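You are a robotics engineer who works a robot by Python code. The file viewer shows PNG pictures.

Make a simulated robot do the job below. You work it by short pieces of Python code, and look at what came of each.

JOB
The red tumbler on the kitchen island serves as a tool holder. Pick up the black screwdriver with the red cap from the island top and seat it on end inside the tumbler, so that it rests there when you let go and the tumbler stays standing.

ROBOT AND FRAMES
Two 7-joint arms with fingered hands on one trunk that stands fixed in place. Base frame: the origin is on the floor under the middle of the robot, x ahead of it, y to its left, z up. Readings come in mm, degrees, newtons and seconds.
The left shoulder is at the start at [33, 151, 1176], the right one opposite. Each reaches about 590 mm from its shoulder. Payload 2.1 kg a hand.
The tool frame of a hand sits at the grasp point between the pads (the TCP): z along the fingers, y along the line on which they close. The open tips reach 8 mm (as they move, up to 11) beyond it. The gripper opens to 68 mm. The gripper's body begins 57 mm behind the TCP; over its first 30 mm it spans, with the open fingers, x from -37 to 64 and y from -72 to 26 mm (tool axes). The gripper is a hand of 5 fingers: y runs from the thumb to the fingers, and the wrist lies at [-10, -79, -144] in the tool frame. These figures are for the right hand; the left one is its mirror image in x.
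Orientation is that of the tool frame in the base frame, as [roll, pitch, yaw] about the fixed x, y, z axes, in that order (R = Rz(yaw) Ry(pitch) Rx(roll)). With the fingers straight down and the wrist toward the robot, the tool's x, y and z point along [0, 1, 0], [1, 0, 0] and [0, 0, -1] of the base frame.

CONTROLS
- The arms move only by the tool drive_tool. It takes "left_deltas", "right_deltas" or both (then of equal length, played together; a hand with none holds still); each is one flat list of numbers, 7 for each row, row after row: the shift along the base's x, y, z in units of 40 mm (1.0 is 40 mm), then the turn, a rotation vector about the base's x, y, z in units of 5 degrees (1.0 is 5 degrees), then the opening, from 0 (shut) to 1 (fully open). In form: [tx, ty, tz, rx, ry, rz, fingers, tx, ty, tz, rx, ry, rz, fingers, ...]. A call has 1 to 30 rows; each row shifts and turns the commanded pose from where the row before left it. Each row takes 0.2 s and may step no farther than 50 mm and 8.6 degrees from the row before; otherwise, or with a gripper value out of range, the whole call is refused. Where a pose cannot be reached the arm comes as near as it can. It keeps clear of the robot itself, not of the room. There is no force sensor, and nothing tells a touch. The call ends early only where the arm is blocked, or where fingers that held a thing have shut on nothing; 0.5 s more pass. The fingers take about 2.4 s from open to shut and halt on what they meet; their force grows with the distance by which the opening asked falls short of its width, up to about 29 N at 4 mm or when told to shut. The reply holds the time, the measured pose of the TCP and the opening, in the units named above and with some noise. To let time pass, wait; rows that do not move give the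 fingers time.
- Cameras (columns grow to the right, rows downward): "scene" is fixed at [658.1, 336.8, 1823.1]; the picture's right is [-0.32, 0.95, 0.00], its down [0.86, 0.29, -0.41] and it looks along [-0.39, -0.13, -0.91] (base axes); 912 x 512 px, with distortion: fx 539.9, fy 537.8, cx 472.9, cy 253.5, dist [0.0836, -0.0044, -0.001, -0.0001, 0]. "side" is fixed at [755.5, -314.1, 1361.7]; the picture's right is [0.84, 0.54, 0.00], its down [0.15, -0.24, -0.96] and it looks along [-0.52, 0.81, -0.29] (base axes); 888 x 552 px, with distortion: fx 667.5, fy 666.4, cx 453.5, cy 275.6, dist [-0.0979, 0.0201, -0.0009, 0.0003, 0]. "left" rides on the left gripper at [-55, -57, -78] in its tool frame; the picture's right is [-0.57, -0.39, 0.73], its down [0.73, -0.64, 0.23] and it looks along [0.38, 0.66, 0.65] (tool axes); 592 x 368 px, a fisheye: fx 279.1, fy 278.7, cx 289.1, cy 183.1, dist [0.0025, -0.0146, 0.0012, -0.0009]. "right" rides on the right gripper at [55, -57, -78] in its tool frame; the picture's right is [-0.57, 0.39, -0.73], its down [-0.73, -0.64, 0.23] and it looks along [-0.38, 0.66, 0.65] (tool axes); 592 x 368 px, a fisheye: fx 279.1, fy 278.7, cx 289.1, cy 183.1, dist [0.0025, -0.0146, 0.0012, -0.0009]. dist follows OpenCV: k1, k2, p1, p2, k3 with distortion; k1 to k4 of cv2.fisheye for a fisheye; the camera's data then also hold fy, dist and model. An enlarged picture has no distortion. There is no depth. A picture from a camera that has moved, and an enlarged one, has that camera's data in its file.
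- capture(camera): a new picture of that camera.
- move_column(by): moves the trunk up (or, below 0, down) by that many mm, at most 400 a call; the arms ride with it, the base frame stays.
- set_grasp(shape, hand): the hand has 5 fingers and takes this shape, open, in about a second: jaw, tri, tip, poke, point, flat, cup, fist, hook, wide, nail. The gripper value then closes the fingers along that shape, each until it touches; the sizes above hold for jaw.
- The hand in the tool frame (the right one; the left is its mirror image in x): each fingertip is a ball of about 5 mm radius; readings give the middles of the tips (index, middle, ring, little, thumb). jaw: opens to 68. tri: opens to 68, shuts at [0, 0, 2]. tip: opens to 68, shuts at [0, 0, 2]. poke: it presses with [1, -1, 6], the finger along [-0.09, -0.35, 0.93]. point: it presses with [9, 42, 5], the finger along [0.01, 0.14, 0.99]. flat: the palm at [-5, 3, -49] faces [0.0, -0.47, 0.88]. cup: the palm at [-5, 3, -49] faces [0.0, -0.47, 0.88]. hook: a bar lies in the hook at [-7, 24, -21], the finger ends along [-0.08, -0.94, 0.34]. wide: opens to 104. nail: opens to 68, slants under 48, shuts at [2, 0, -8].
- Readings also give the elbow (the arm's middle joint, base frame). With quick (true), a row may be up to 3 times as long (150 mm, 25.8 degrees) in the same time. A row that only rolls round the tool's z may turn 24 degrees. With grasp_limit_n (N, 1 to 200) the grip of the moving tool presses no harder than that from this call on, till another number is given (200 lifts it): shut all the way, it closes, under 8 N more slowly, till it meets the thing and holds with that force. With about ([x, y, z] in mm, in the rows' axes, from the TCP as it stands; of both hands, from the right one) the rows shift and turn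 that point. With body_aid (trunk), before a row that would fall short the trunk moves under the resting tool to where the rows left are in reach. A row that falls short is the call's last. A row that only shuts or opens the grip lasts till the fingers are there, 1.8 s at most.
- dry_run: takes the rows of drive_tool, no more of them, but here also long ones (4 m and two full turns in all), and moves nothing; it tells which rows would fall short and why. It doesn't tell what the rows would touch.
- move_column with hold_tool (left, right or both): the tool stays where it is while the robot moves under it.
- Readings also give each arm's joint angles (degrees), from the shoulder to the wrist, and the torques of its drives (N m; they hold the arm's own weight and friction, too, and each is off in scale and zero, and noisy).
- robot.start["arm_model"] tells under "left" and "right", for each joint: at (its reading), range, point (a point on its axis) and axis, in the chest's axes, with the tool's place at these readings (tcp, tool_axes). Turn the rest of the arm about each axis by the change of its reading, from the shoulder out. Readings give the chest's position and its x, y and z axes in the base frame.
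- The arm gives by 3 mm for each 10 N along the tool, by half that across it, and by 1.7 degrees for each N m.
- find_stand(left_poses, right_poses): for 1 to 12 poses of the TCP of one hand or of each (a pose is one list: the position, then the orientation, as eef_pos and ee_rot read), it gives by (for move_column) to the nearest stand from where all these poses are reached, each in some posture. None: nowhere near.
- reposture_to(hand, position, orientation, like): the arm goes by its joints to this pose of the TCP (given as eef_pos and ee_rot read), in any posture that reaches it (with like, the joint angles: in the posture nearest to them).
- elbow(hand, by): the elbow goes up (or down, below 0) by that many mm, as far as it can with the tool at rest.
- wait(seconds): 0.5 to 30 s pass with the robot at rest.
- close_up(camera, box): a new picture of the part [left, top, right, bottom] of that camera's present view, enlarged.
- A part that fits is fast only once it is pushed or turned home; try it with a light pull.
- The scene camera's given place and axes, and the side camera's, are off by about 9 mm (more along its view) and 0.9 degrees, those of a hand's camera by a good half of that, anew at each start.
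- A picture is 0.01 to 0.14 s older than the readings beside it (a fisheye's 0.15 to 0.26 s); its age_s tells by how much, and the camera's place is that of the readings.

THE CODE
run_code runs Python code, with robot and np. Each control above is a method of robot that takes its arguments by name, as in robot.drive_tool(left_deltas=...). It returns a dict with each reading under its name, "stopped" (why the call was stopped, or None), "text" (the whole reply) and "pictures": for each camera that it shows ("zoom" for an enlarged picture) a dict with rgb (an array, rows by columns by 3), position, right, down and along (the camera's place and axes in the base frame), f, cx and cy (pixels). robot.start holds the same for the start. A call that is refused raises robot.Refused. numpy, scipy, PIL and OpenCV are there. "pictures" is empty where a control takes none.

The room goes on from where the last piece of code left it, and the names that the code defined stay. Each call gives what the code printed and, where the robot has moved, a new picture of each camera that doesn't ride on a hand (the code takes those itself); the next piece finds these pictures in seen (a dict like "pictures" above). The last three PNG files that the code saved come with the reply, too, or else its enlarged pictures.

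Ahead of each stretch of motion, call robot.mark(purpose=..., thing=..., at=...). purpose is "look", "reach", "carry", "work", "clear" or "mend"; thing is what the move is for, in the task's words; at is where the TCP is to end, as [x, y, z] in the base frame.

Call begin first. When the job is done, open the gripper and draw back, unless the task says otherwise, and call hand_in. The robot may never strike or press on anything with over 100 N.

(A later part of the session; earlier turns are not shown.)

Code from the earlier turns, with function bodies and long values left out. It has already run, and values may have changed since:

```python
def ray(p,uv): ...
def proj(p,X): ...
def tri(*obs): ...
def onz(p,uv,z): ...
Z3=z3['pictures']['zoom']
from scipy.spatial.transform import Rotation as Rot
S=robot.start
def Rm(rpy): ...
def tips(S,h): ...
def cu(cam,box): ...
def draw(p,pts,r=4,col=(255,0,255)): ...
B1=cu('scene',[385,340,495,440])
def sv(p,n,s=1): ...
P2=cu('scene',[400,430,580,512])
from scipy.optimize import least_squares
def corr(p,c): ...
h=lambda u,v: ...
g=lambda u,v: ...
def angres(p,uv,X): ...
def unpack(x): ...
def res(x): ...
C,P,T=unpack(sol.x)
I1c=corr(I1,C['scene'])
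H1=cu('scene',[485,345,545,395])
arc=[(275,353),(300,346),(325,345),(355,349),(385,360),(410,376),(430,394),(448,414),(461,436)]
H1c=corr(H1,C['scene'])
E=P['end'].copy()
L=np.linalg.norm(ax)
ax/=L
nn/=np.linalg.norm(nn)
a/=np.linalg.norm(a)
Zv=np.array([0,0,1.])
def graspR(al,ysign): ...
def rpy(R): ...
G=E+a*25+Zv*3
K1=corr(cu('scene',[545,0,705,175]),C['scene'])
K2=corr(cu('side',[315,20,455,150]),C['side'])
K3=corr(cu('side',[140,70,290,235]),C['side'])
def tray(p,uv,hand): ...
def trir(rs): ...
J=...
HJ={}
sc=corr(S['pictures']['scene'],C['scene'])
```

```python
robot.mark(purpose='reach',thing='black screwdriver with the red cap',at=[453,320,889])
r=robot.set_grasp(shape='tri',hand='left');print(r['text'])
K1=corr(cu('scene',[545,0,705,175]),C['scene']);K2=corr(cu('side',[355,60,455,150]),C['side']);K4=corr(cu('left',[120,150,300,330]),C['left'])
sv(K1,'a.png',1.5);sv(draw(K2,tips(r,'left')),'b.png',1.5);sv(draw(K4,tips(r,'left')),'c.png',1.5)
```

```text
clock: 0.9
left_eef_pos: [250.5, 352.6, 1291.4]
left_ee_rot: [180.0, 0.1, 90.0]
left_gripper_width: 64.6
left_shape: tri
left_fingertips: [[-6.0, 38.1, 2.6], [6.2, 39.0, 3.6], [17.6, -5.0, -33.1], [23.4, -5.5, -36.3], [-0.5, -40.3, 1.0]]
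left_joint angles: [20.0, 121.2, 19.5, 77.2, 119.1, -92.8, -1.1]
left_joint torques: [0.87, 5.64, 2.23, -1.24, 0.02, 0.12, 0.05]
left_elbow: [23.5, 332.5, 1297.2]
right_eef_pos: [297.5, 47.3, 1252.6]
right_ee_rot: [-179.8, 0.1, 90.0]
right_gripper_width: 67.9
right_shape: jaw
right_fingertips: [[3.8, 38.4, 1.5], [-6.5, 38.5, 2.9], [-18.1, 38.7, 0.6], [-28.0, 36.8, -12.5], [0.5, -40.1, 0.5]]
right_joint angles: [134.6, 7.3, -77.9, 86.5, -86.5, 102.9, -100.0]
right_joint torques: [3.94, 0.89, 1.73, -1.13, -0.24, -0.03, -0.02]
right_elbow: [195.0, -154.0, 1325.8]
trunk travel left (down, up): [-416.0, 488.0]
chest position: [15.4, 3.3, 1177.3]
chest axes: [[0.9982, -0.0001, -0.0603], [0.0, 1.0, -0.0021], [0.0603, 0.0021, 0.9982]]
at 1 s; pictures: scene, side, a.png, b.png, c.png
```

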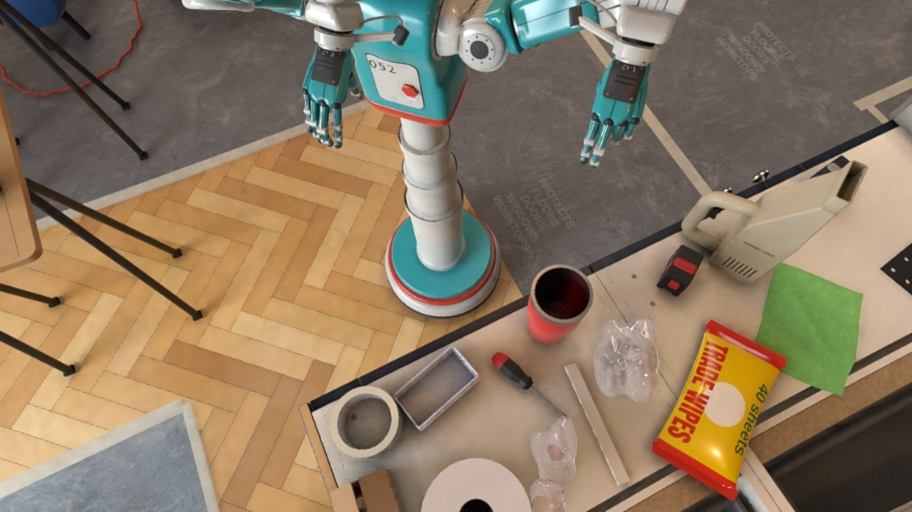

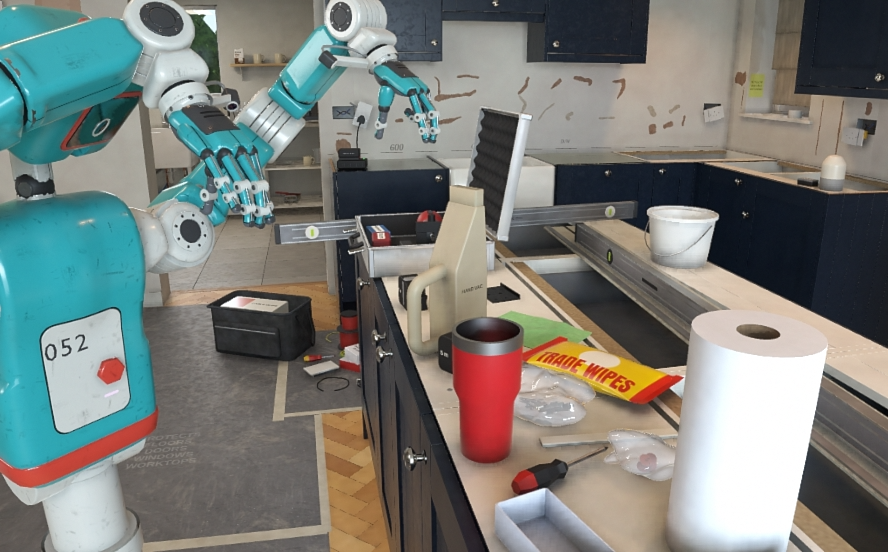

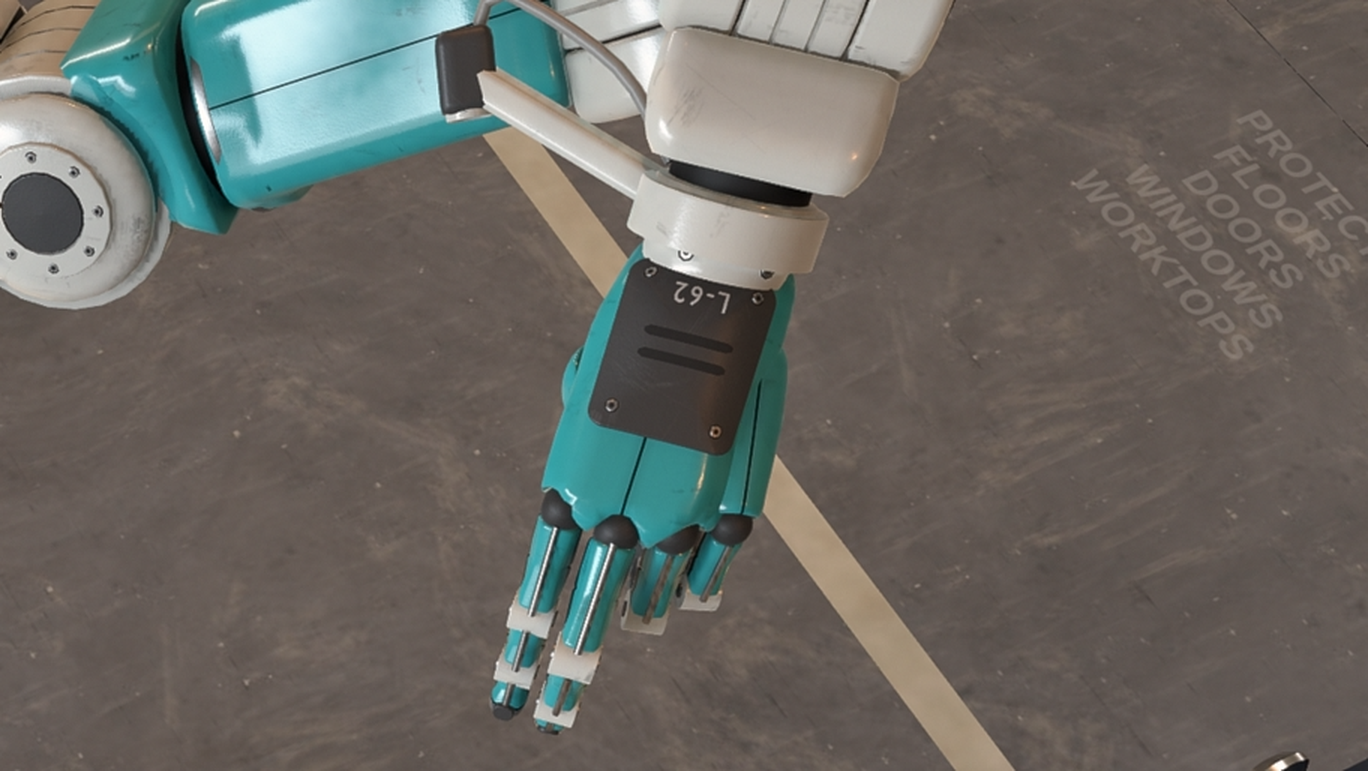

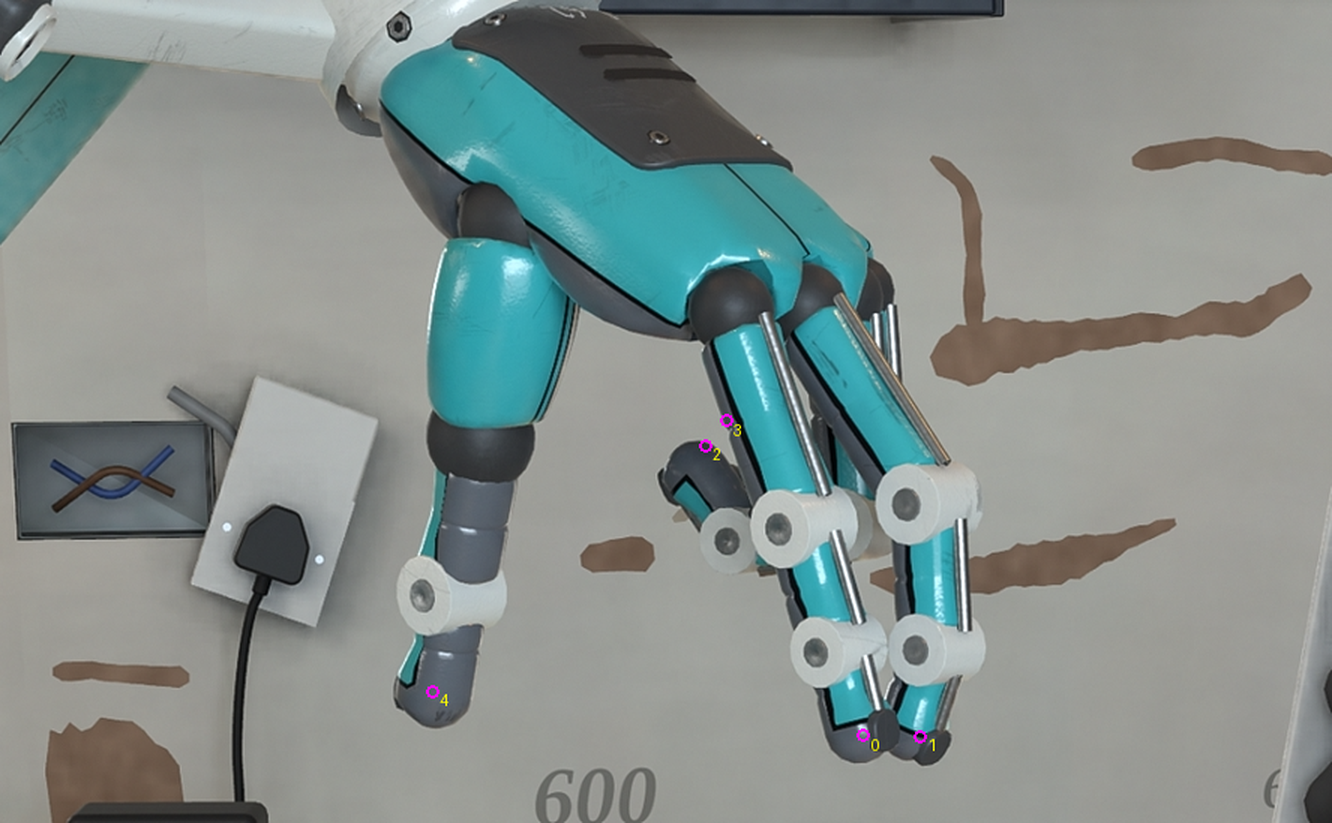

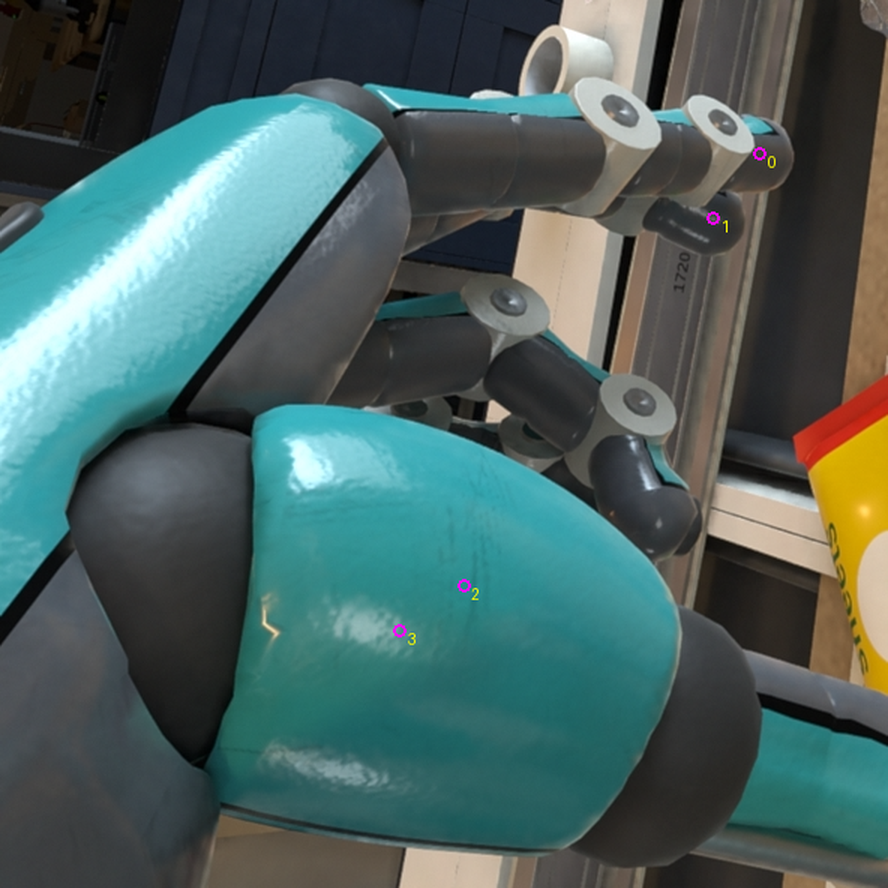

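```python
from scipy.optimize import minimize
def seg(a_,b_,r0,r1=None,n=6):
    r1=r0 if r1 is None else r1
    return [np.r_[np.array(a_,float)*(1-t)+np.array(b_,float)*t,r0*(1-t)+r1*t] for t in np.linspace(0,1,n)]
def hand(w):
    k=(68-w)/68.;yt=5+w/2
    iP=(-7,29.2-9*k,-23.7+2*k);iD=(-6,34.8-25*k,-7.5);iT=(-5.5,yt,3)
    mP=(6,41.3-13*k,-27+6*k);mD=(6,42.4-28*k,-7.5+3*k);mT=(5.8,yt,3)
    tM=(-1,-29.3+12*k,-33.7+2*k);tI=(-1,-35.4+22*k,-12+2*k);tT=(0,-yt,2)
    parts={'index':seg(HJ['iM'],iP,7,6.5)+seg(iP,iD,6.5,6)+seg(iD,iT,6,5),
    'middle':seg(HJ['mM'],mP,7,6.8)+seg(mP,mD,6.8,6)+seg(mD,mT,6,5),
    'thumb':seg(HJ['tC'],tM,10,8.5)+seg(tM,tI,7,7)+seg(tI,tT,7,5.7),
    'ring':seg(HJ['rM'],(18.5,18,-22),7,6.5)+seg((18.5,18,-22),(17.5,0,-22),6.5,6)+seg((17.5,0,-22),(17.6,-5,-33),6,5),
    'little':seg(HJ['lM'],(28,12,-28),6.5,6)+seg((28,12,-28),(25,-1,-27),6,5.5)+seg((25,-1,-27),(23.4,-5.5,-36),5.5,5),
    'palm':seg(HJ['lM'],HJ['hyp'],7,8)+seg(HJ['rM'],(18,-33,-80),9,11)+seg(HJ['mM'],(6,-33,-80),9,11)+seg(HJ['iM'],(-3,-33,-80),8,10)+seg((18,-5,-57),(18,-25,-68),8),
    'cam':seg(HJ['lens'],(-62,-71,-96),11,12)+seg((-58,-62,-90),(0,-38,-88),7)+seg(HJ['cable'],HJ['cable'],3,n=1)+seg((-55,-57,-78),(-55,-57,-78),9,n=1),
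    'wrist':seg((10,-40,-92),(10,-79,-144),26,38)+seg((10,-79,-144),(10,-80,-145),40,n=1)}
    return {k_:np.array(v) for k_,v in parts.items()}
def tum_clear(Sp):
    rr=np.linalg.norm(Sp[:,:2]-T[:2],axis=1);q=np.c_[rr,Sp[:,2]]
    prof=np.array([(29.5,880),(32,950),(39.3,971),(41.2,1050.6),(46.4,1050.6),(44.3,971),(37,950),(34.4,873)])
    d=np.full(len(q),1e9)
    for p0,p1 in zip(prof[:-1],prof[1:]):
        t=np.clip((q-p0)@(p1-p0)/((p1-p0)@(p1-p0)),0,1);d=np.minimum(d,np.linalg.norm(q-p0-t[:,None]*(p1-p0),axis=1))
    return d-Sp[:,3]
def box_clear(Sp):
    e1=P['B']-P['A'];e1[2]=0;l1=np.linalg.norm(e1);e1/=l1;e2=np.array([e1[1],-e1[0],0]);l2=125
    q=np.c_[(Sp[:,:3]-P['A'])@e1,(Sp[:,:3]-P['A'])@e2,Sp[:,2]]
    return np.linalg.norm(q-np.clip(q,[-1,-1,873],[l1+1,l2+1,912]),axis=1)-Sp[:,3]
def top_clear(Sp):
    out=np.maximum((643-Sp[:,0]-Sp[:,1])/2**.5,0)
    return np.hypot(out,np.maximum(Sp[:,2]-873,0))-Sp[:,3]
def W(Sp,p,R): return np.c_[p+Sp[:,:3]@R.T,Sp[:,3]]
def report(Hd,p,R,f):
    v={k:f(W(s,p,R)).min() for k,s in Hd.items()};k=min(v,key=v.get);return k,round(float(v[k]),1)
PAD=np.array([0,0,2.5])
def gpose(al,roll,s):
    R=Rot.from_rotvec(a*np.radians(roll)).as_matrix()@graspR(al,1)
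    c=E+a*s;c[2]=887.3
    return c-R@PAD,R
for al in(25,30,35,40,45):
  for roll in(0,10,18):
    p,R=gpose(al,roll,20);Hd=hand(44)
    print(al,roll,'thumb up',round(-R[2,1],2),'cam-top',top_clear(W(Hd['cam'],p,R)).min().round(1),[report(Hd,p,R,f) for f in(top_clear,box_clear,tum_clear)])
def sdriver(al,s):
    d=np.array([np.sin(np.radians(al)),0,np.cos(np.radians(al))]);e=PAD-d*s
    return np.array(seg(e+d*12,e+d*45,14.8)+seg(e+d*70,e+d*70,13,n=1)+seg(e+d*80,e+d*(L-3),3)),e+d*L,d
def best_ins(al,s,w=38,ztip=880):
    Sd,tp,d=sdriver(al,s);Hd=hand(w);Hs=np.vstack(list(Hd.values()))
    R0=np.array([[0,1,0],[1,0,0],[0,0,-1.]]).T@Rot.from_euler('y',-al,degrees=True).as_matrix()
    def pose(x):
        R=Rot.from_rotvec(np.radians([x[2],x[3],0])).as_matrix()@R0
        return np.array([T[0]+x[0],T[1]+x[1],ztip])-R@tp,R
    def f(x):
        p,R=pose(x);c=np.r_[tum_clear(W(Hs,p,R)),tum_clear(W(Sd,p,R))]
        return np.log(np.exp(-c*2).sum())/2+max(0,np.hypot(x[0],x[1])-26)*3
    o=min((minimize(f,x0_,method='Nelder-Mead',options=dict(initial_simplex=np.vstack([x0_,x0_+np.eye(4)*2]))) for x0_ in(np.array([0,15,13,0.]),np.array([0,20,17,0.]))),key=lambda o:o.fun)
    p,R=pose(o.x);return o.x,p,R,report(Hd,p,R,tum_clear),tum_clear(W(Sd,p,R)).min().round(1)
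for al in(20,25,30,35,40,45):
  for s in(16,20):
    x,p,R,rep,cs=best_ins(al,s);print(al,s,x,p-np.r_[T[:2],0],rep,cs)
```

```text
25 0 thumb up -0.0 cam-top 8.5 [('index', 4.1), ('middle', 3.4), ('thumb', 40.7)]
25 10 thumb up 0.17 cam-top 11.1 [('index', -0.5), ('middle', 1.0), ('thumb', 41.0)]
25 18 thumb up 0.31 cam-top 15.9 [('index', -4.0), ('middle', -0.1), ('thumb', 41.8)]
30 0 thumb up -0.0 cam-top 10.7 [('index', 4.3), ('middle', 3.6), ('thumb', 40.7)]
30 10 thumb up 0.17 cam-top 16.1 [('index', -0.3), ('middle', 0.9), ('thumb', 41.0)]
30 18 thumb up 0.31 cam-top 21.9 [('index', -3.8), ('middle', -0.4), ('thumb', 41.8)]
35 0 thumb up -0.0 cam-top 15.2 [('index', 4.5), ('middle', 3.8), ('thumb', 40.7)]
35 10 thumb up 0.17 cam-top 22.2 [('index', -0.1), ('middle', 0.8), ('thumb', 41.0)]
35 18 thumb up 0.31 cam-top 28.3 [('index', -3.6), ('middle', -0.7), ('thumb', 41.8)]
40 0 thumb up -0.0 cam-top 21.1 [('index', 4.8), ('middle', 4.1), ('wrist', 34.2)]
40 10 thumb up 0.17 cam-top 28.9 [('index', 0.1), ('middle', 0.8), ('thumb', 41.0)]
40 18 thumb up 0.31 cam-top 35.1 [('index', -3.4), ('middle', -0.9), ('thumb', 41.8)]
45 0 thumb up -0.0 cam-top 27.6 [('index', 5.1), ('middle', 4.4), ('wrist', 27.5)]
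45 10 thumb up 0.17 cam-top 35.8 [('index', 0.4), ('middle', 0.9), ('wrist', 35.8)]
45 18 thumb up 0.31 cam-top 42.0 [('index', -3.1), ('middle', -1.1), ('thumb', 41.8)]
20 16 [17.  10.2  7.6 -7.5] [  -1.6   -8.  1021.4] ('thumb', 3.1) 7.3
20 20 [13.2 13.5  9.  -6.3] [  -2.1   -7.4 1017.3] ('thumb', 3.1) 8.3
25 16 [17.  13.6  9.7 -7.5] [  -1.6   -9.6 1020.6] ('thumb', 3.1) 5.5
25 20 [14.1 17.2 11.4 -6.6] [  -1.9   -9.3 1016.2] ('thumb', 3.1) 5.1
30 16 [16.5 15.8 11.6 -7.3] [  -1.7  -11.9 1019.7] ('thumb', 3.2) 4.5
30 20 [14.7 18.2 13.2 -6.8] [  -1.8  -12.3 1015.2] ('middle', 3.0) 4.0
35 16 [15.1 18.5 14.  -6.8] [  -1.7  -14.7 1018.6] ('middle', 2.8) 3.5
35 20 [14.6 19.6 15.3 -6.7] [  -1.6  -15.7 1014. ] ('middle', 2.5) 3.0
40 16 [12.5 21.6 16.6 -5.8] [  -1.7  -17.7 1017.1] ('palm', 1.9) 2.5
40 20 [10.6 23.  17.8 -5.2] [  -1.8  -17.9 1012.6] ('middle', 1.8) 2.2
45 16 [ 5.7 25.4 19.1 -3.2] [  -2.1  -19.7 1015.7] ('palm', 1.1) 1.6
45 20 [ 0.8 26.  20.  -1.3] [  -2.2  -19.9 1011.4] ('palm', 0.5) 1.6
at 1 s; pictures: none, as the robot has not moved
```

```python
AM=S['arm_model']['left']
def fk(q,chp,chR):
    Rr=np.eye(3);t=np.zeros(3);pts=[]
    for i in range(7):
        pt=np.array(AM['point'][i]);axx=np.array(AM['axis'][i]);axx=axx/np.linalg.norm(axx)
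        pts.append(Rr@pt+t)
        Ri=Rot.from_rotvec(axx*np.radians(q[i]-AM['at'][i])).as_matrix()
        t=t+Rr@(pt-Ri@pt);Rr=Rr@Ri
    return chp+chR@(Rr@AM['tcp']+t),chR@Rr@np.array(AM['tool_axes']).T,chp+np.array(pts)@chR.T
rng_=np.array(AM['range'])
def ik(p,R,q0,chp,chR):
    def f(q):
        p1,R1,_=fk(q,chp,chR);return np.r_[p1-p,Rot.from_matrix(R1@R.T).as_rotvec()*200,(q-q0)*.02]
    o=least_squares(f,np.clip(q0,rng_[:,0]+1.1,rng_[:,1]-1.1),bounds=(rng_[:,0]+1,rng_[:,1]-1));return o.x,np.linalg.norm(o.fun[:6])
def state(r): return np.array(r['left_eef_pos']),Rm(r['left_ee_rot'])
def chest(r): return np.array(r['chest position']),np.array(r['chest axes']).T
AL,SS=33,19
pg,Rg=gpose(AL,0,SS);print(pg,rpy(Rg))
x,pi_,Ri_,_,_=best_ins(AL,SS)
def yawed(p,R,yaw):
    Q=Rot.from_euler('z',yaw,degrees=True).as_matrix();c=np.r_[T[:2],0];return c+Q@(p-c),Q@R
po=lambda p,R:list(map(float,np.r_[p,rpy(R)]))
print('grasp',robot.find_stand(left_poses=[po(pg,Rg)])['text'])
chp,chR=chest(r);q0=np.array(r['left_joint angles'])
for dz in(0,-50,-100,-150):
    q,e=ik(pg,Rg,q0,chp+[0,0,dz],chR);print(dz,q,round(e,1),fk(q,chp+[0,0,dz],chR)[2][[3,5]].round(0).tolist())
for yaw in(-20,0,20,40,60):
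    p,R=yawed(pi_,Ri_,yaw)
    print(yaw,rpy(R),robot.find_stand(left_poses=[po(p,R),po(p+[0,0,195],R)])['text'],'| all',robot.find_stand(left_poses=[po(pg,Rg),po(p,R),po(p+[0,0,195],R)])['text'])
    for up in(0,195):
        q,e=ik(p+[0,0,up],R,q0,chp+[0,0,70],chR);print('   ',up,q,round(e,1))
```

```text
[452.4 318.1 888.7] [180. -57.  67.]
grasp by: -100.0
0 [-65.  146.    6.6  93.    2.6 -41.2  92.4] 65.5 [[211.0, 271.0, 1221.0], [309.0, 261.0, 1043.0]]
-50 [-65.  146.   10.6  90.8   7.9 -43.5  85.1] 26.4 [[212.0, 270.0, 1171.0], [322.0, 252.0, 1001.0]]
-100 [-65.  137.7  25.1  90.6  15.2 -47.   63.5] 0.0 [[197.0, 291.0, 1118.0], [334.0, 243.0, 975.0]]
-150 [-57.4 130.3  32.6  95.6  24.2 -48.3  45.3] 0.0 [[175.0, 309.0, 1082.0], [334.0, 243.0, 975.0]]
-20 [172.9  18.7  66.9] by: None | all by: None
    0 [ 37.1  56.7 -11.1  46.6  97.8 -75.8 -51.7] 0.0
    195 [-36.7 113.6  33.4  51.1 153.  -75.3 -43.5] 0.0
0 [172.9  18.7  86.9] by: 0.0 | all by: 0.0
    0 [ 15.2  64.3  -6.3  71.1  97.1 -51.8 -22. ] 0.0
    195 [-13.2 105.5  20.1  74.1 130.7 -57.4 -12.2] 0.0
20 [172.9  18.7 106.9] by: 0.0 | all by: 0.0
    0 [  3.3  65.9  -0.9  86.5  70.8 -40.8  19.4] 0.0
    195 [  2.1 102.4  10.   89.2 102.5 -51.7  25.8] 0.0
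40 [172.9  18.7 126.9] by: 0.0 | all by: 0.0
    0 [  4.   54.1   6.3  95.6  37.2 -55.   49.6] 0.0
    195 [ -0.3 103.8  13.   98.2  79.3 -56.8  62. ] 0.0
60 [172.9  18.7 146.9] by: 0.0 | all by: 0.0
    0 [ 10.7  52.3  -2.4  98.4  18.4 -68.4  76.3] 0.0
    195 [-10.6 111.6  18.7 101.   69.5 -65.2  91.3] 0.0
at 1 s; pictures: scene, side
```

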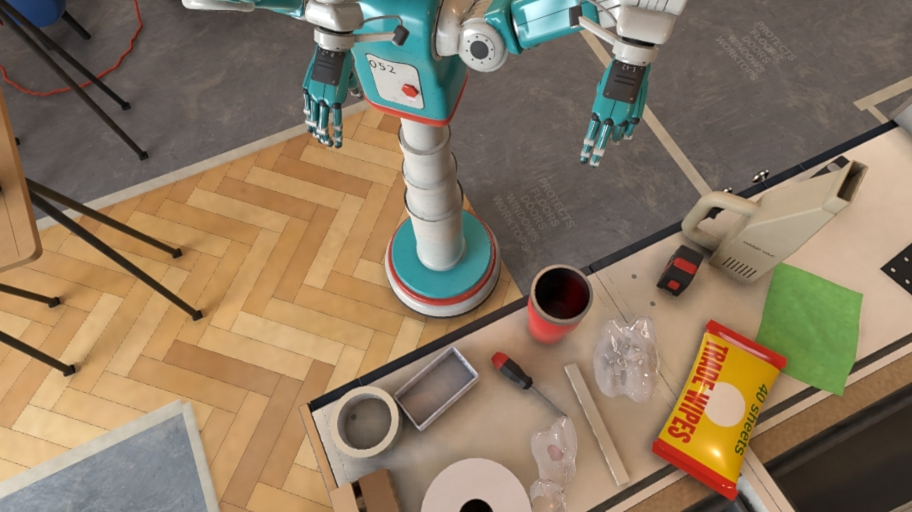

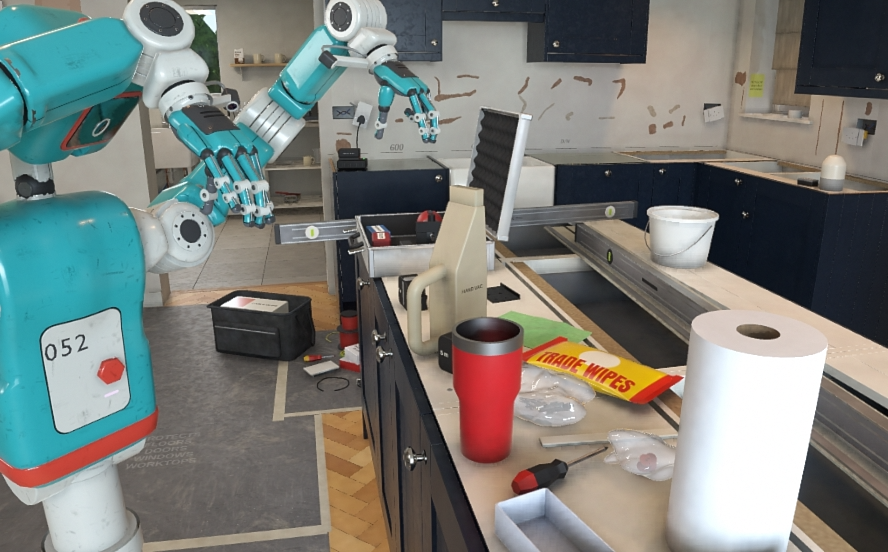

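```python
robot.mark(purpose='reach',thing='black screwdriver with the red cap',at=[float(v) for v in pg.round(0)])
r=robot.move_column(by=-100);print(r['text'])
from scipy.spatial.transform import Slerp
from math import comb
def bez(Ps,t):
    n=len(Ps)-1;return sum(comb(n,i)*t**i*(1-t)**(n-i)*np.array(Ps[i],float) for i in range(n+1))
def mkrows(p0,R0,poses,grips):
    rows=[]
    for (p,R),g_ in zip(poses,grips):
        dp=(p-p0)/40;dr=np.degrees(Rot.from_matrix(R@R0.T).as_rotvec())/5
        assert np.linalg.norm(dp)*40<50 and np.linalg.norm(dr)*5<8.6,(dp,dr)
        rows+=[*map(float,dp),*map(float,dr),float(g_)];p0,R0=p,R
    return rows
ease=lambda t:.5*t+.5*(3*t*t-2*t**3)
def slerp(R0,R1,t): return Rot.from_rotvec(Rot.from_matrix(R1@R0.T).as_rotvec()*t).as_matrix()@R0
p0,R0=state(r);pre=pg+[0,0,45]
N=14
poses=[(bez([p0,[335,300,1150],[pre[0]-5,pre[1]-12,1040],pre],ease(i/N)),slerp(R0,Rg,ease(min(1,i/(N-2))))) for i in range(1,N+1)]
grips=np.linspace(1,44/68,N+1)[1:]
rows=mkrows(p0,R0,poses,grips)
chp,chR=chest(r);q=np.array(r['left_joint angles'])
for (p,R),g_ in zip(poses,grips):
    q,e=ik(p,R,q,chp,chR);pts=fk(q,chp,chR)[2];arm=np.array(seg(pts[3],pts[5],42)+seg(pts[5],pts[6],42))
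    print(p,report(hand(68*g_),p,R,tum_clear),report(hand(68*g_),p,R,box_clear),tum_clear(arm).min().round(0),q,round(e,1))
print(robot.dry_run(left_deltas=rows)['text'])
```

```text
clock: 2.7
left_eef_pos: [249.0, 352.5, 1191.8]
left_ee_rot: [180.0, 0.1, 90.0]
left_gripper_width: 64.6
left_shape: tri
left_fingertips: [[-6.0, 38.1, 2.6], [6.2, 39.0, 3.6], [16.7, -4.6, -35.6], [23.9, -5.6, -41.6], [-0.5, -40.3, 1.0]]
left_joint angles: [22.5, 116.8, 26.7, 78.5, 113.9, -98.4, 1.3]
left_joint torques: [1.08, 5.08, 1.85, -0.83, -0.05, 0.2, 0.09]
left_elbow: [30.6, 341.0, 1187.9]
right_eef_pos: [297.3, 47.8, 1153.1]
right_ee_rot: [-179.8, 0.1, 90.0]
right_gripper_width: 67.9
right_shape: jaw
right_fingertips: [[3.8, 38.4, 1.5], [-6.5, 38.5, 2.9], [-18.1, 38.7, 0.6], [-28.0, 36.8, -12.5], [0.5, -40.1, 0.5]]
right_joint angles: [134.8, 6.6, -73.2, 88.0, -88.6, 107.2, -98.1]
right_joint torques: [3.5, 1.3, 1.66, -0.78, -0.3, -0.1, -0.01]
right_elbow: [207.0, -150.9, 1219.8]
trunk travel left (down, up): [-316.0, 588.0]
chest position: [25.3, 2.7, 1076.3]
chest axes: [[0.9947, -0.0002, -0.1026], [0.0, 1.0, -0.002], [0.1026, 0.002, 0.9947]]
[ 260.2  346.  1186. ] ('middle', 129.7) ('index', 327.4) 215.0 [ 20.3 116.8  26.7  81.4 112.6 -94.7   1.2] 0.0
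[ 275.2  338.6 1177.4] ('index', 120.5) ('index', 311.2) 202.0 [ 18.4 116.8  26.6  86.1 110.3 -90.3   2. ] 0.0
[ 293.4  330.9 1165.6] ('index', 108.2) ('index', 290.9) 187.0 [ 15.6 117.1  26.4  91.  107.1 -84.9   2.9] 0.0
[ 314.2  323.9 1150.5] ('index', 93.2) ('index', 267.0) 167.0 [ 11.8 117.7  25.9  95.8 102.8 -78.6   4.1] 0.0
[ 336.4  318.1 1132.1] ('index', 76.2) ('index', 240.3) 145.0 [  6.9 118.9  25.3 100.   97.2 -71.7   6. ] 0.0
[ 359.1  313.8 1110.7] ('thumb', 53.8) ('index', 211.4) 120.0 [  0.9 120.5  24.4 103.4  89.9 -64.6   8.9] 0.0
[ 381.1  311.1 1086.9] ('thumb', 29.1) ('index', 181.3) 94.0 [ -5.9 122.6  23.7 105.7  80.9 -58.1  13.5] 0.0
[ 401.1  310.  1061.7] ('thumb', 7.6) ('index', 151.0) 69.0 [-13.6 124.7  23.3 106.8  70.  -53.1  19.6] 0.0
[ 418.2  310.1 1035.8] ('thumb', 10.0) ('index', 121.5) 47.0 [-21.8 126.3  23.8 106.8  58.1 -50.2  26.4] 0.0
[ 431.8  311.2 1010.5] ('thumb', 17.2) ('index', 93.7) 33.0 [-30.1 127.6  24.8 105.9  46.6 -49.2  32.9] 0.0
[441.6 312.9 986.6] ('thumb', 23.7) ('index', 68.6) 28.0 [-37.7 128.5  26.  104.4  36.6 -49.3  38.5] 0.0
[447.9 314.8 965.3] ('thumb', 28.9) ('index', 47.4) 29.0 [-44.2 129.3  26.9 102.7  28.7 -49.9  43. ] 0.0
[451.2 316.6 947.4] ('thumb', 36.1) ('index', 32.0) 28.0 [-49.  129.8  27.9 100.5  25.  -49.4  46.3] 0.0
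[452.4 318.1 933.7] ('thumb', 39.4) ('index', 23.3) 27.0 [-52.4 130.   28.6  99.1  22.2 -49.3  48.9] 0.0
every row is in reach
left fingertips at the last pose, as now bent (base frame): [[487.0, 300.0, 928.0], [491.0, 307.0, 938.0], [440.0, 299.0, 968.0], [439.0, 299.0, 976.0], [417.0, 333.0, 933.0]]
at 3 s; pictures: scene, side
```

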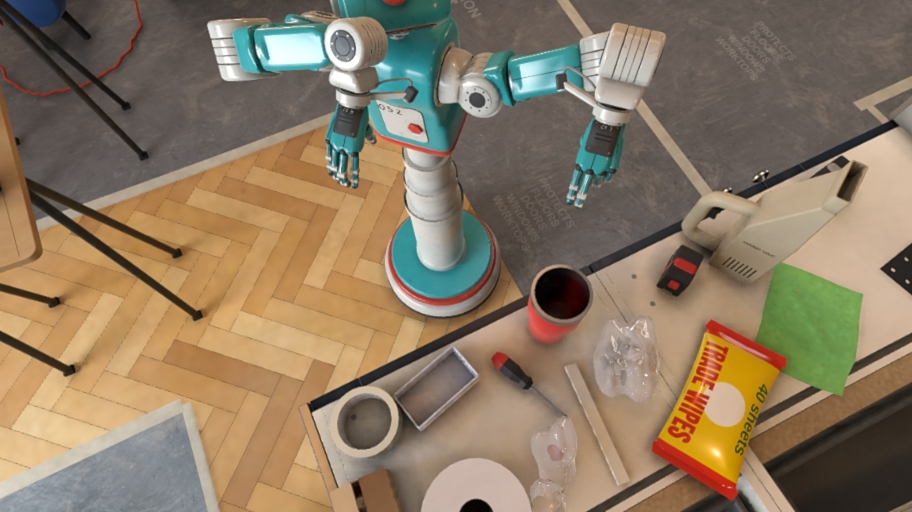

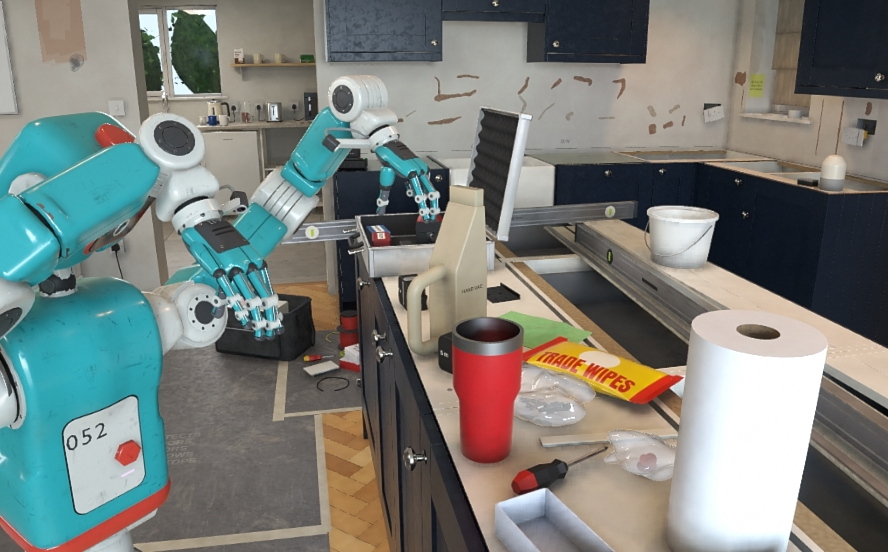

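```python
poses=[(bez([p0,[375,285,1175],[pre[0]+12,pre[1]-28,1070],pre],ease(i/N)),slerp(R0,Rg,ease(min(1,i/(N-3))))) for i in range(1,N+1)]
rows=mkrows(p0,R0,poses,grips)
cl_=[report(hand(68*g_),p,R,tum_clear)[1] for (p,R),g_ in zip(poses,grips)];print(cl_)
d=robot.dry_run(left_deltas=rows+[0,0,-45/40,0,0,0,44/68]);print(d['text'])
if min(cl_)>22 and 'every row is in reach' in d['text']:
    r=robot.drive_tool(left_deltas=rows);print(r['text'])
    V1=cu('left',[230,60,470,330]);V2=cu('scene',[440,290,590,430]);V3=cu('side',[440,380,620,520])
    pts=np.vstack([tips(r,'left')[[0,1,4]],[P[n] for n in('capTL','capTR','capR','capL','end','tip')]])
    sv(draw(corr(V1,C['left']),pts,3),'a.png',2);sv(draw(corr(V2,C['scene']),pts,3),'b.png',1.5);sv(draw(corr(V3,C['side']),pts,3),'c.png',1.5)
```

```text
[132.3, 126.8, 118.9, 108.8, 92.9, 73.1, 52.2, 33.2, 26.2, 31.1, 34.0, 34.9, 37.7, 39.4]
every row is in reach
left fingertips at the last pose, as now bent (base frame): [[487.0, 301.0, 883.0], [491.0, 307.0, 892.0], [440.0, 300.0, 922.0], [439.0, 300.0, 931.0], [417.0, 333.0, 888.0]]
clock: 5.9
left_eef_pos: [455.1, 319.0, 931.4]
left_ee_rot: [-179.8, -56.8, 66.7]
left_gripper_width: 43.5
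left_shape: tri
left_fingertips: [[-6.0, 26.3, 2.1], [5.9, 26.9, 2.8], [16.7, -4.6, -35.6], [24.2, -5.6, -41.5], [-0.4, -27.0, 1.7]]
left_joint angles: [-50.4, 131.5, 25.2, 100.0, 21.7, -48.8, 51.9]
left_joint torques: [5.7, 3.05, 2.42, -1.34, -0.09, -0.17, 0.02]
left_elbow: [180.8, 305.6, 1138.3]
right_eef_pos: [297.2, 47.6, 1152.7]
right_ee_rot: [-179.8, 0.1, 90.0]
right_gripper_width: 67.9
right_shape: jaw
right_fingertips: [[3.8, 38.4, 1.5], [-6.5, 38.5, 2.9], [-18.1, 38.7, 0.6], [-28.0, 36.8, -12.5], [0.5, -40.1, 0.5]]
right_joint angles: [134.9, 6.6, -73.0, 88.4, -88.4, 107.3, -97.7]
right_joint torques: [3.95, 1.36, 1.93, -0.7, -0.23, -0.03, -0.02]
right_elbow: [207.1, -152.2, 1220.6]
left joints allow a turn about the tool's z of: [30.0, -50.0]
trunk travel left (down, up): [-316.0, 588.0]
chest position: [27.7, 1.6, 1076.1]
chest axes: [[0.9946, -0.0002, -0.1041], [0.0, 1.0, -0.0017], [0.1041, 0.0017, 0.9946]]
at 6 s; pictures: scene, side, a.png, b.png, c.png
```

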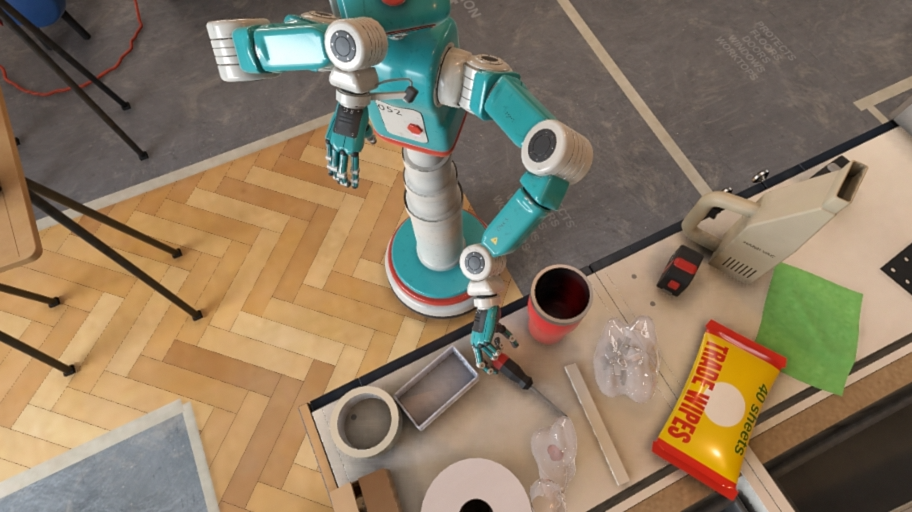

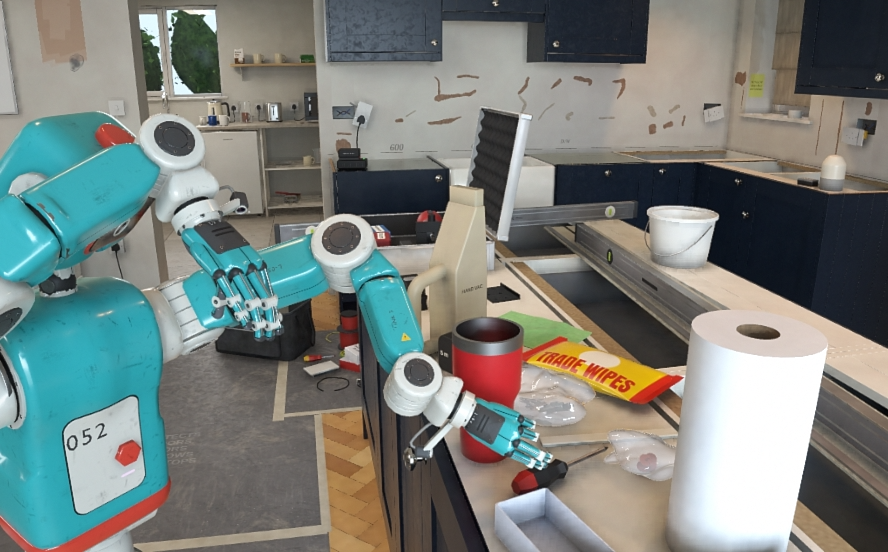

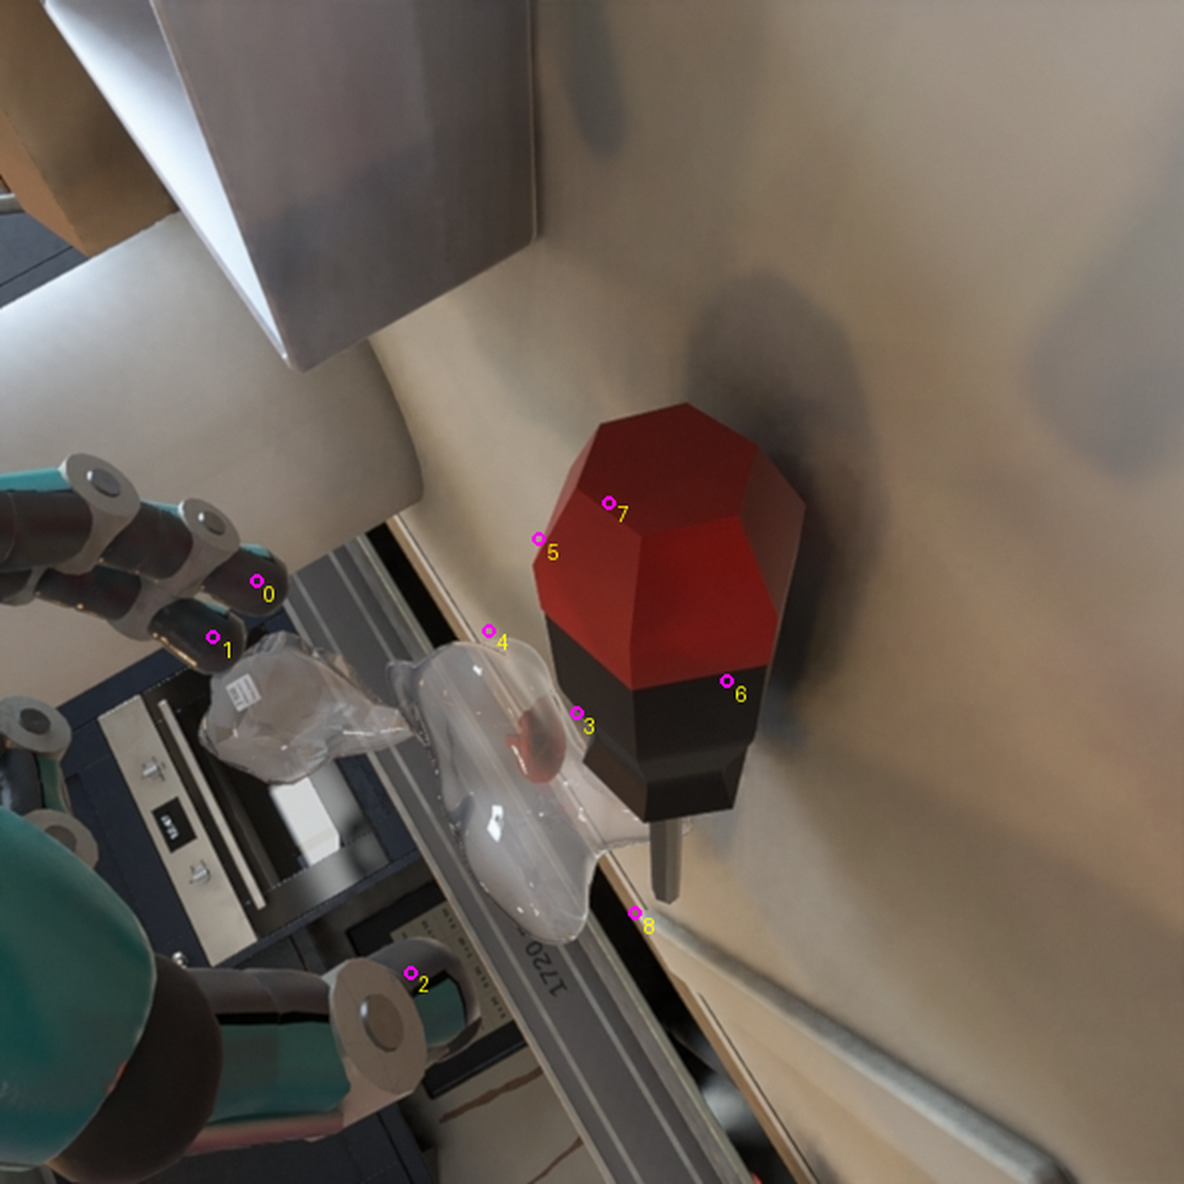

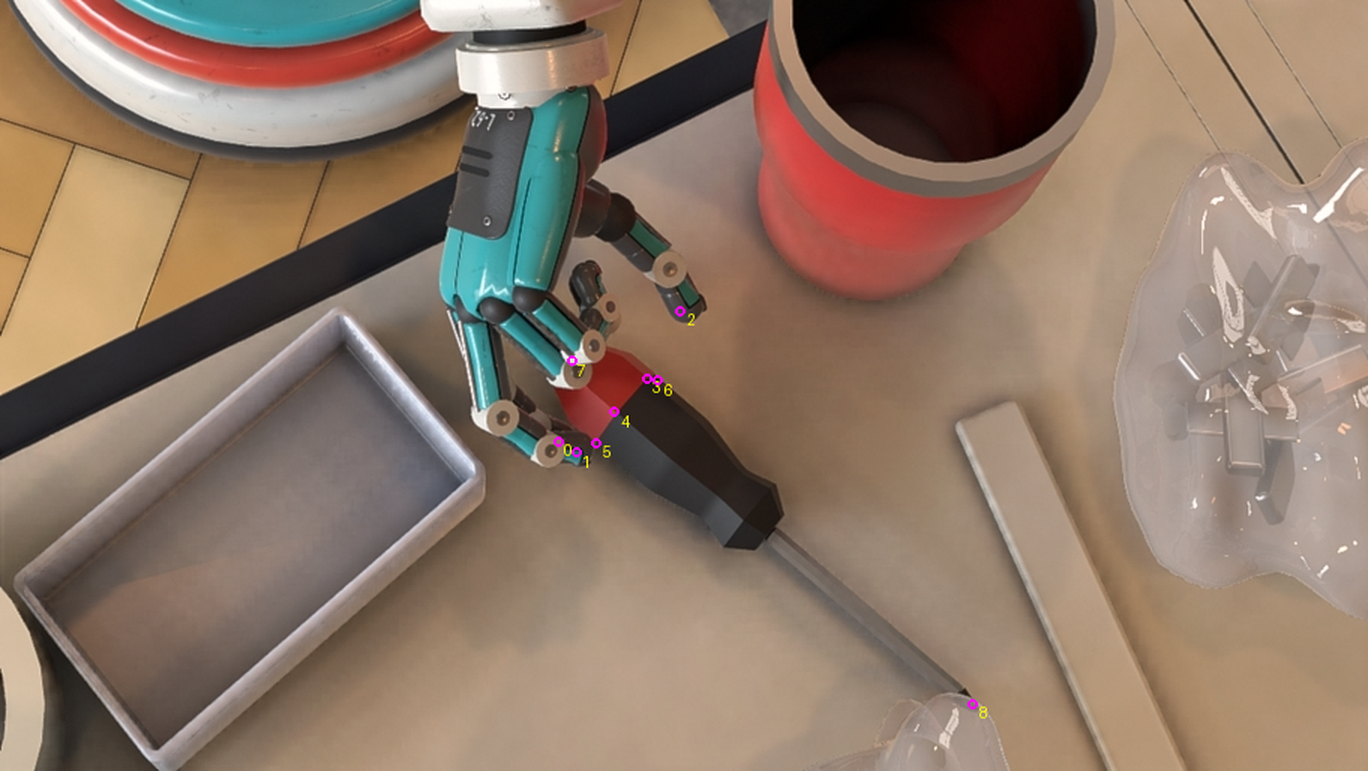

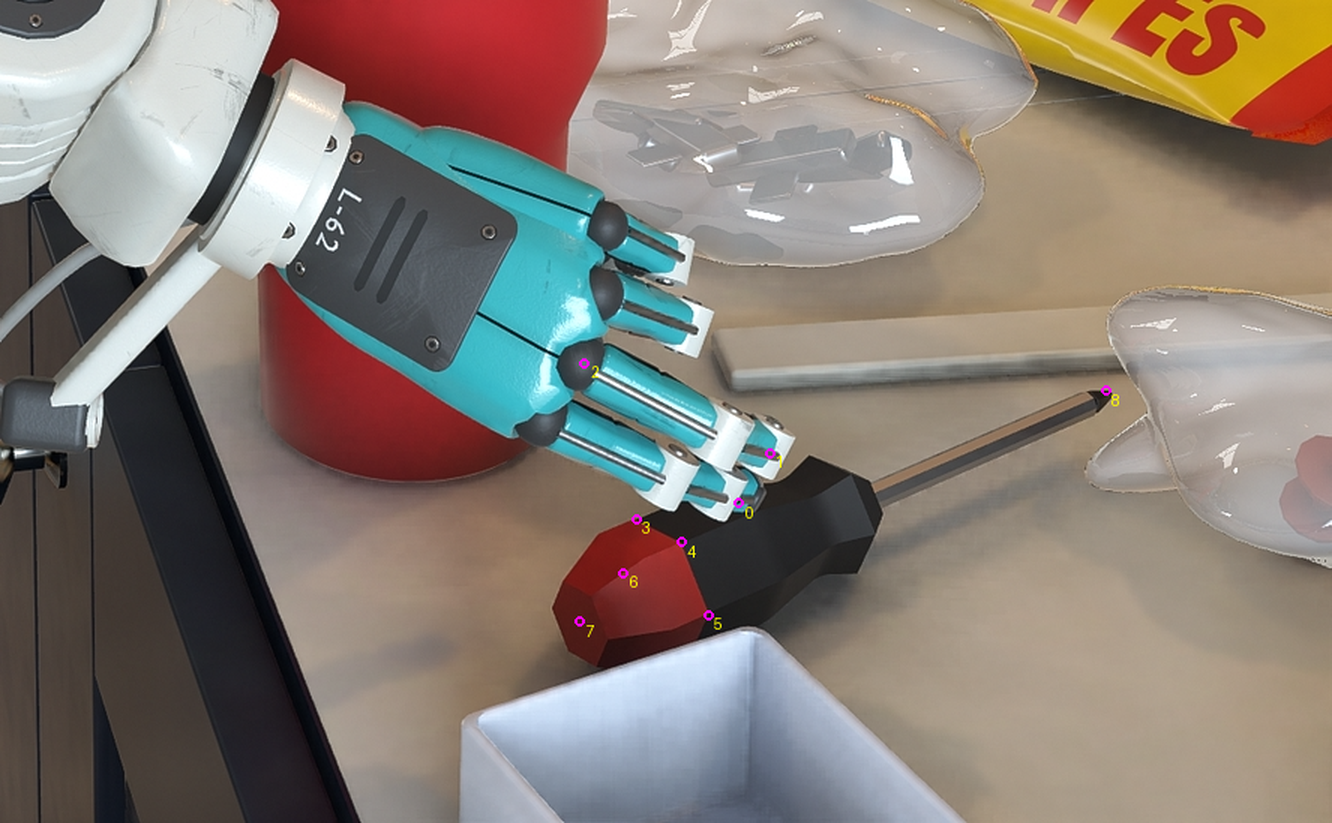

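```python
rr_=robot.close_up(camera='left',box=[230,60,470,330]);V1b=rr_['pictures']['zoom'];print(rr_['text'][:300]);print(V1['position'],V1b['position'],np.abs(V1['rgb'].astype(int)-V1b['rgb']).mean())
V4=cu('scene',[465,320,535,385]);sv(draw(corr(V4,C['scene']),tips(r,'left'),3),'b.png',1.5)
sv(draw(corr(V1b,C['left']),pts,3),'a.png',2)
V5=cu('side',[495,405,575,480]);sv(draw(corr(V5,C['side']),np.vstack([tips(r,'left'),state(r)[0]+np.array([HJ[k] for k in('iM','mM','rM','lM')])@state(r)[1].T]),3),'c.png',1.5)
```

```text
1.67 times; it has an f, cx and cy of its own
[364.3 252.5 928.5] [364.3 252.5 928.5] 12.265586004078402
at 6 s; pictures: b.png, a.png, c.png
```

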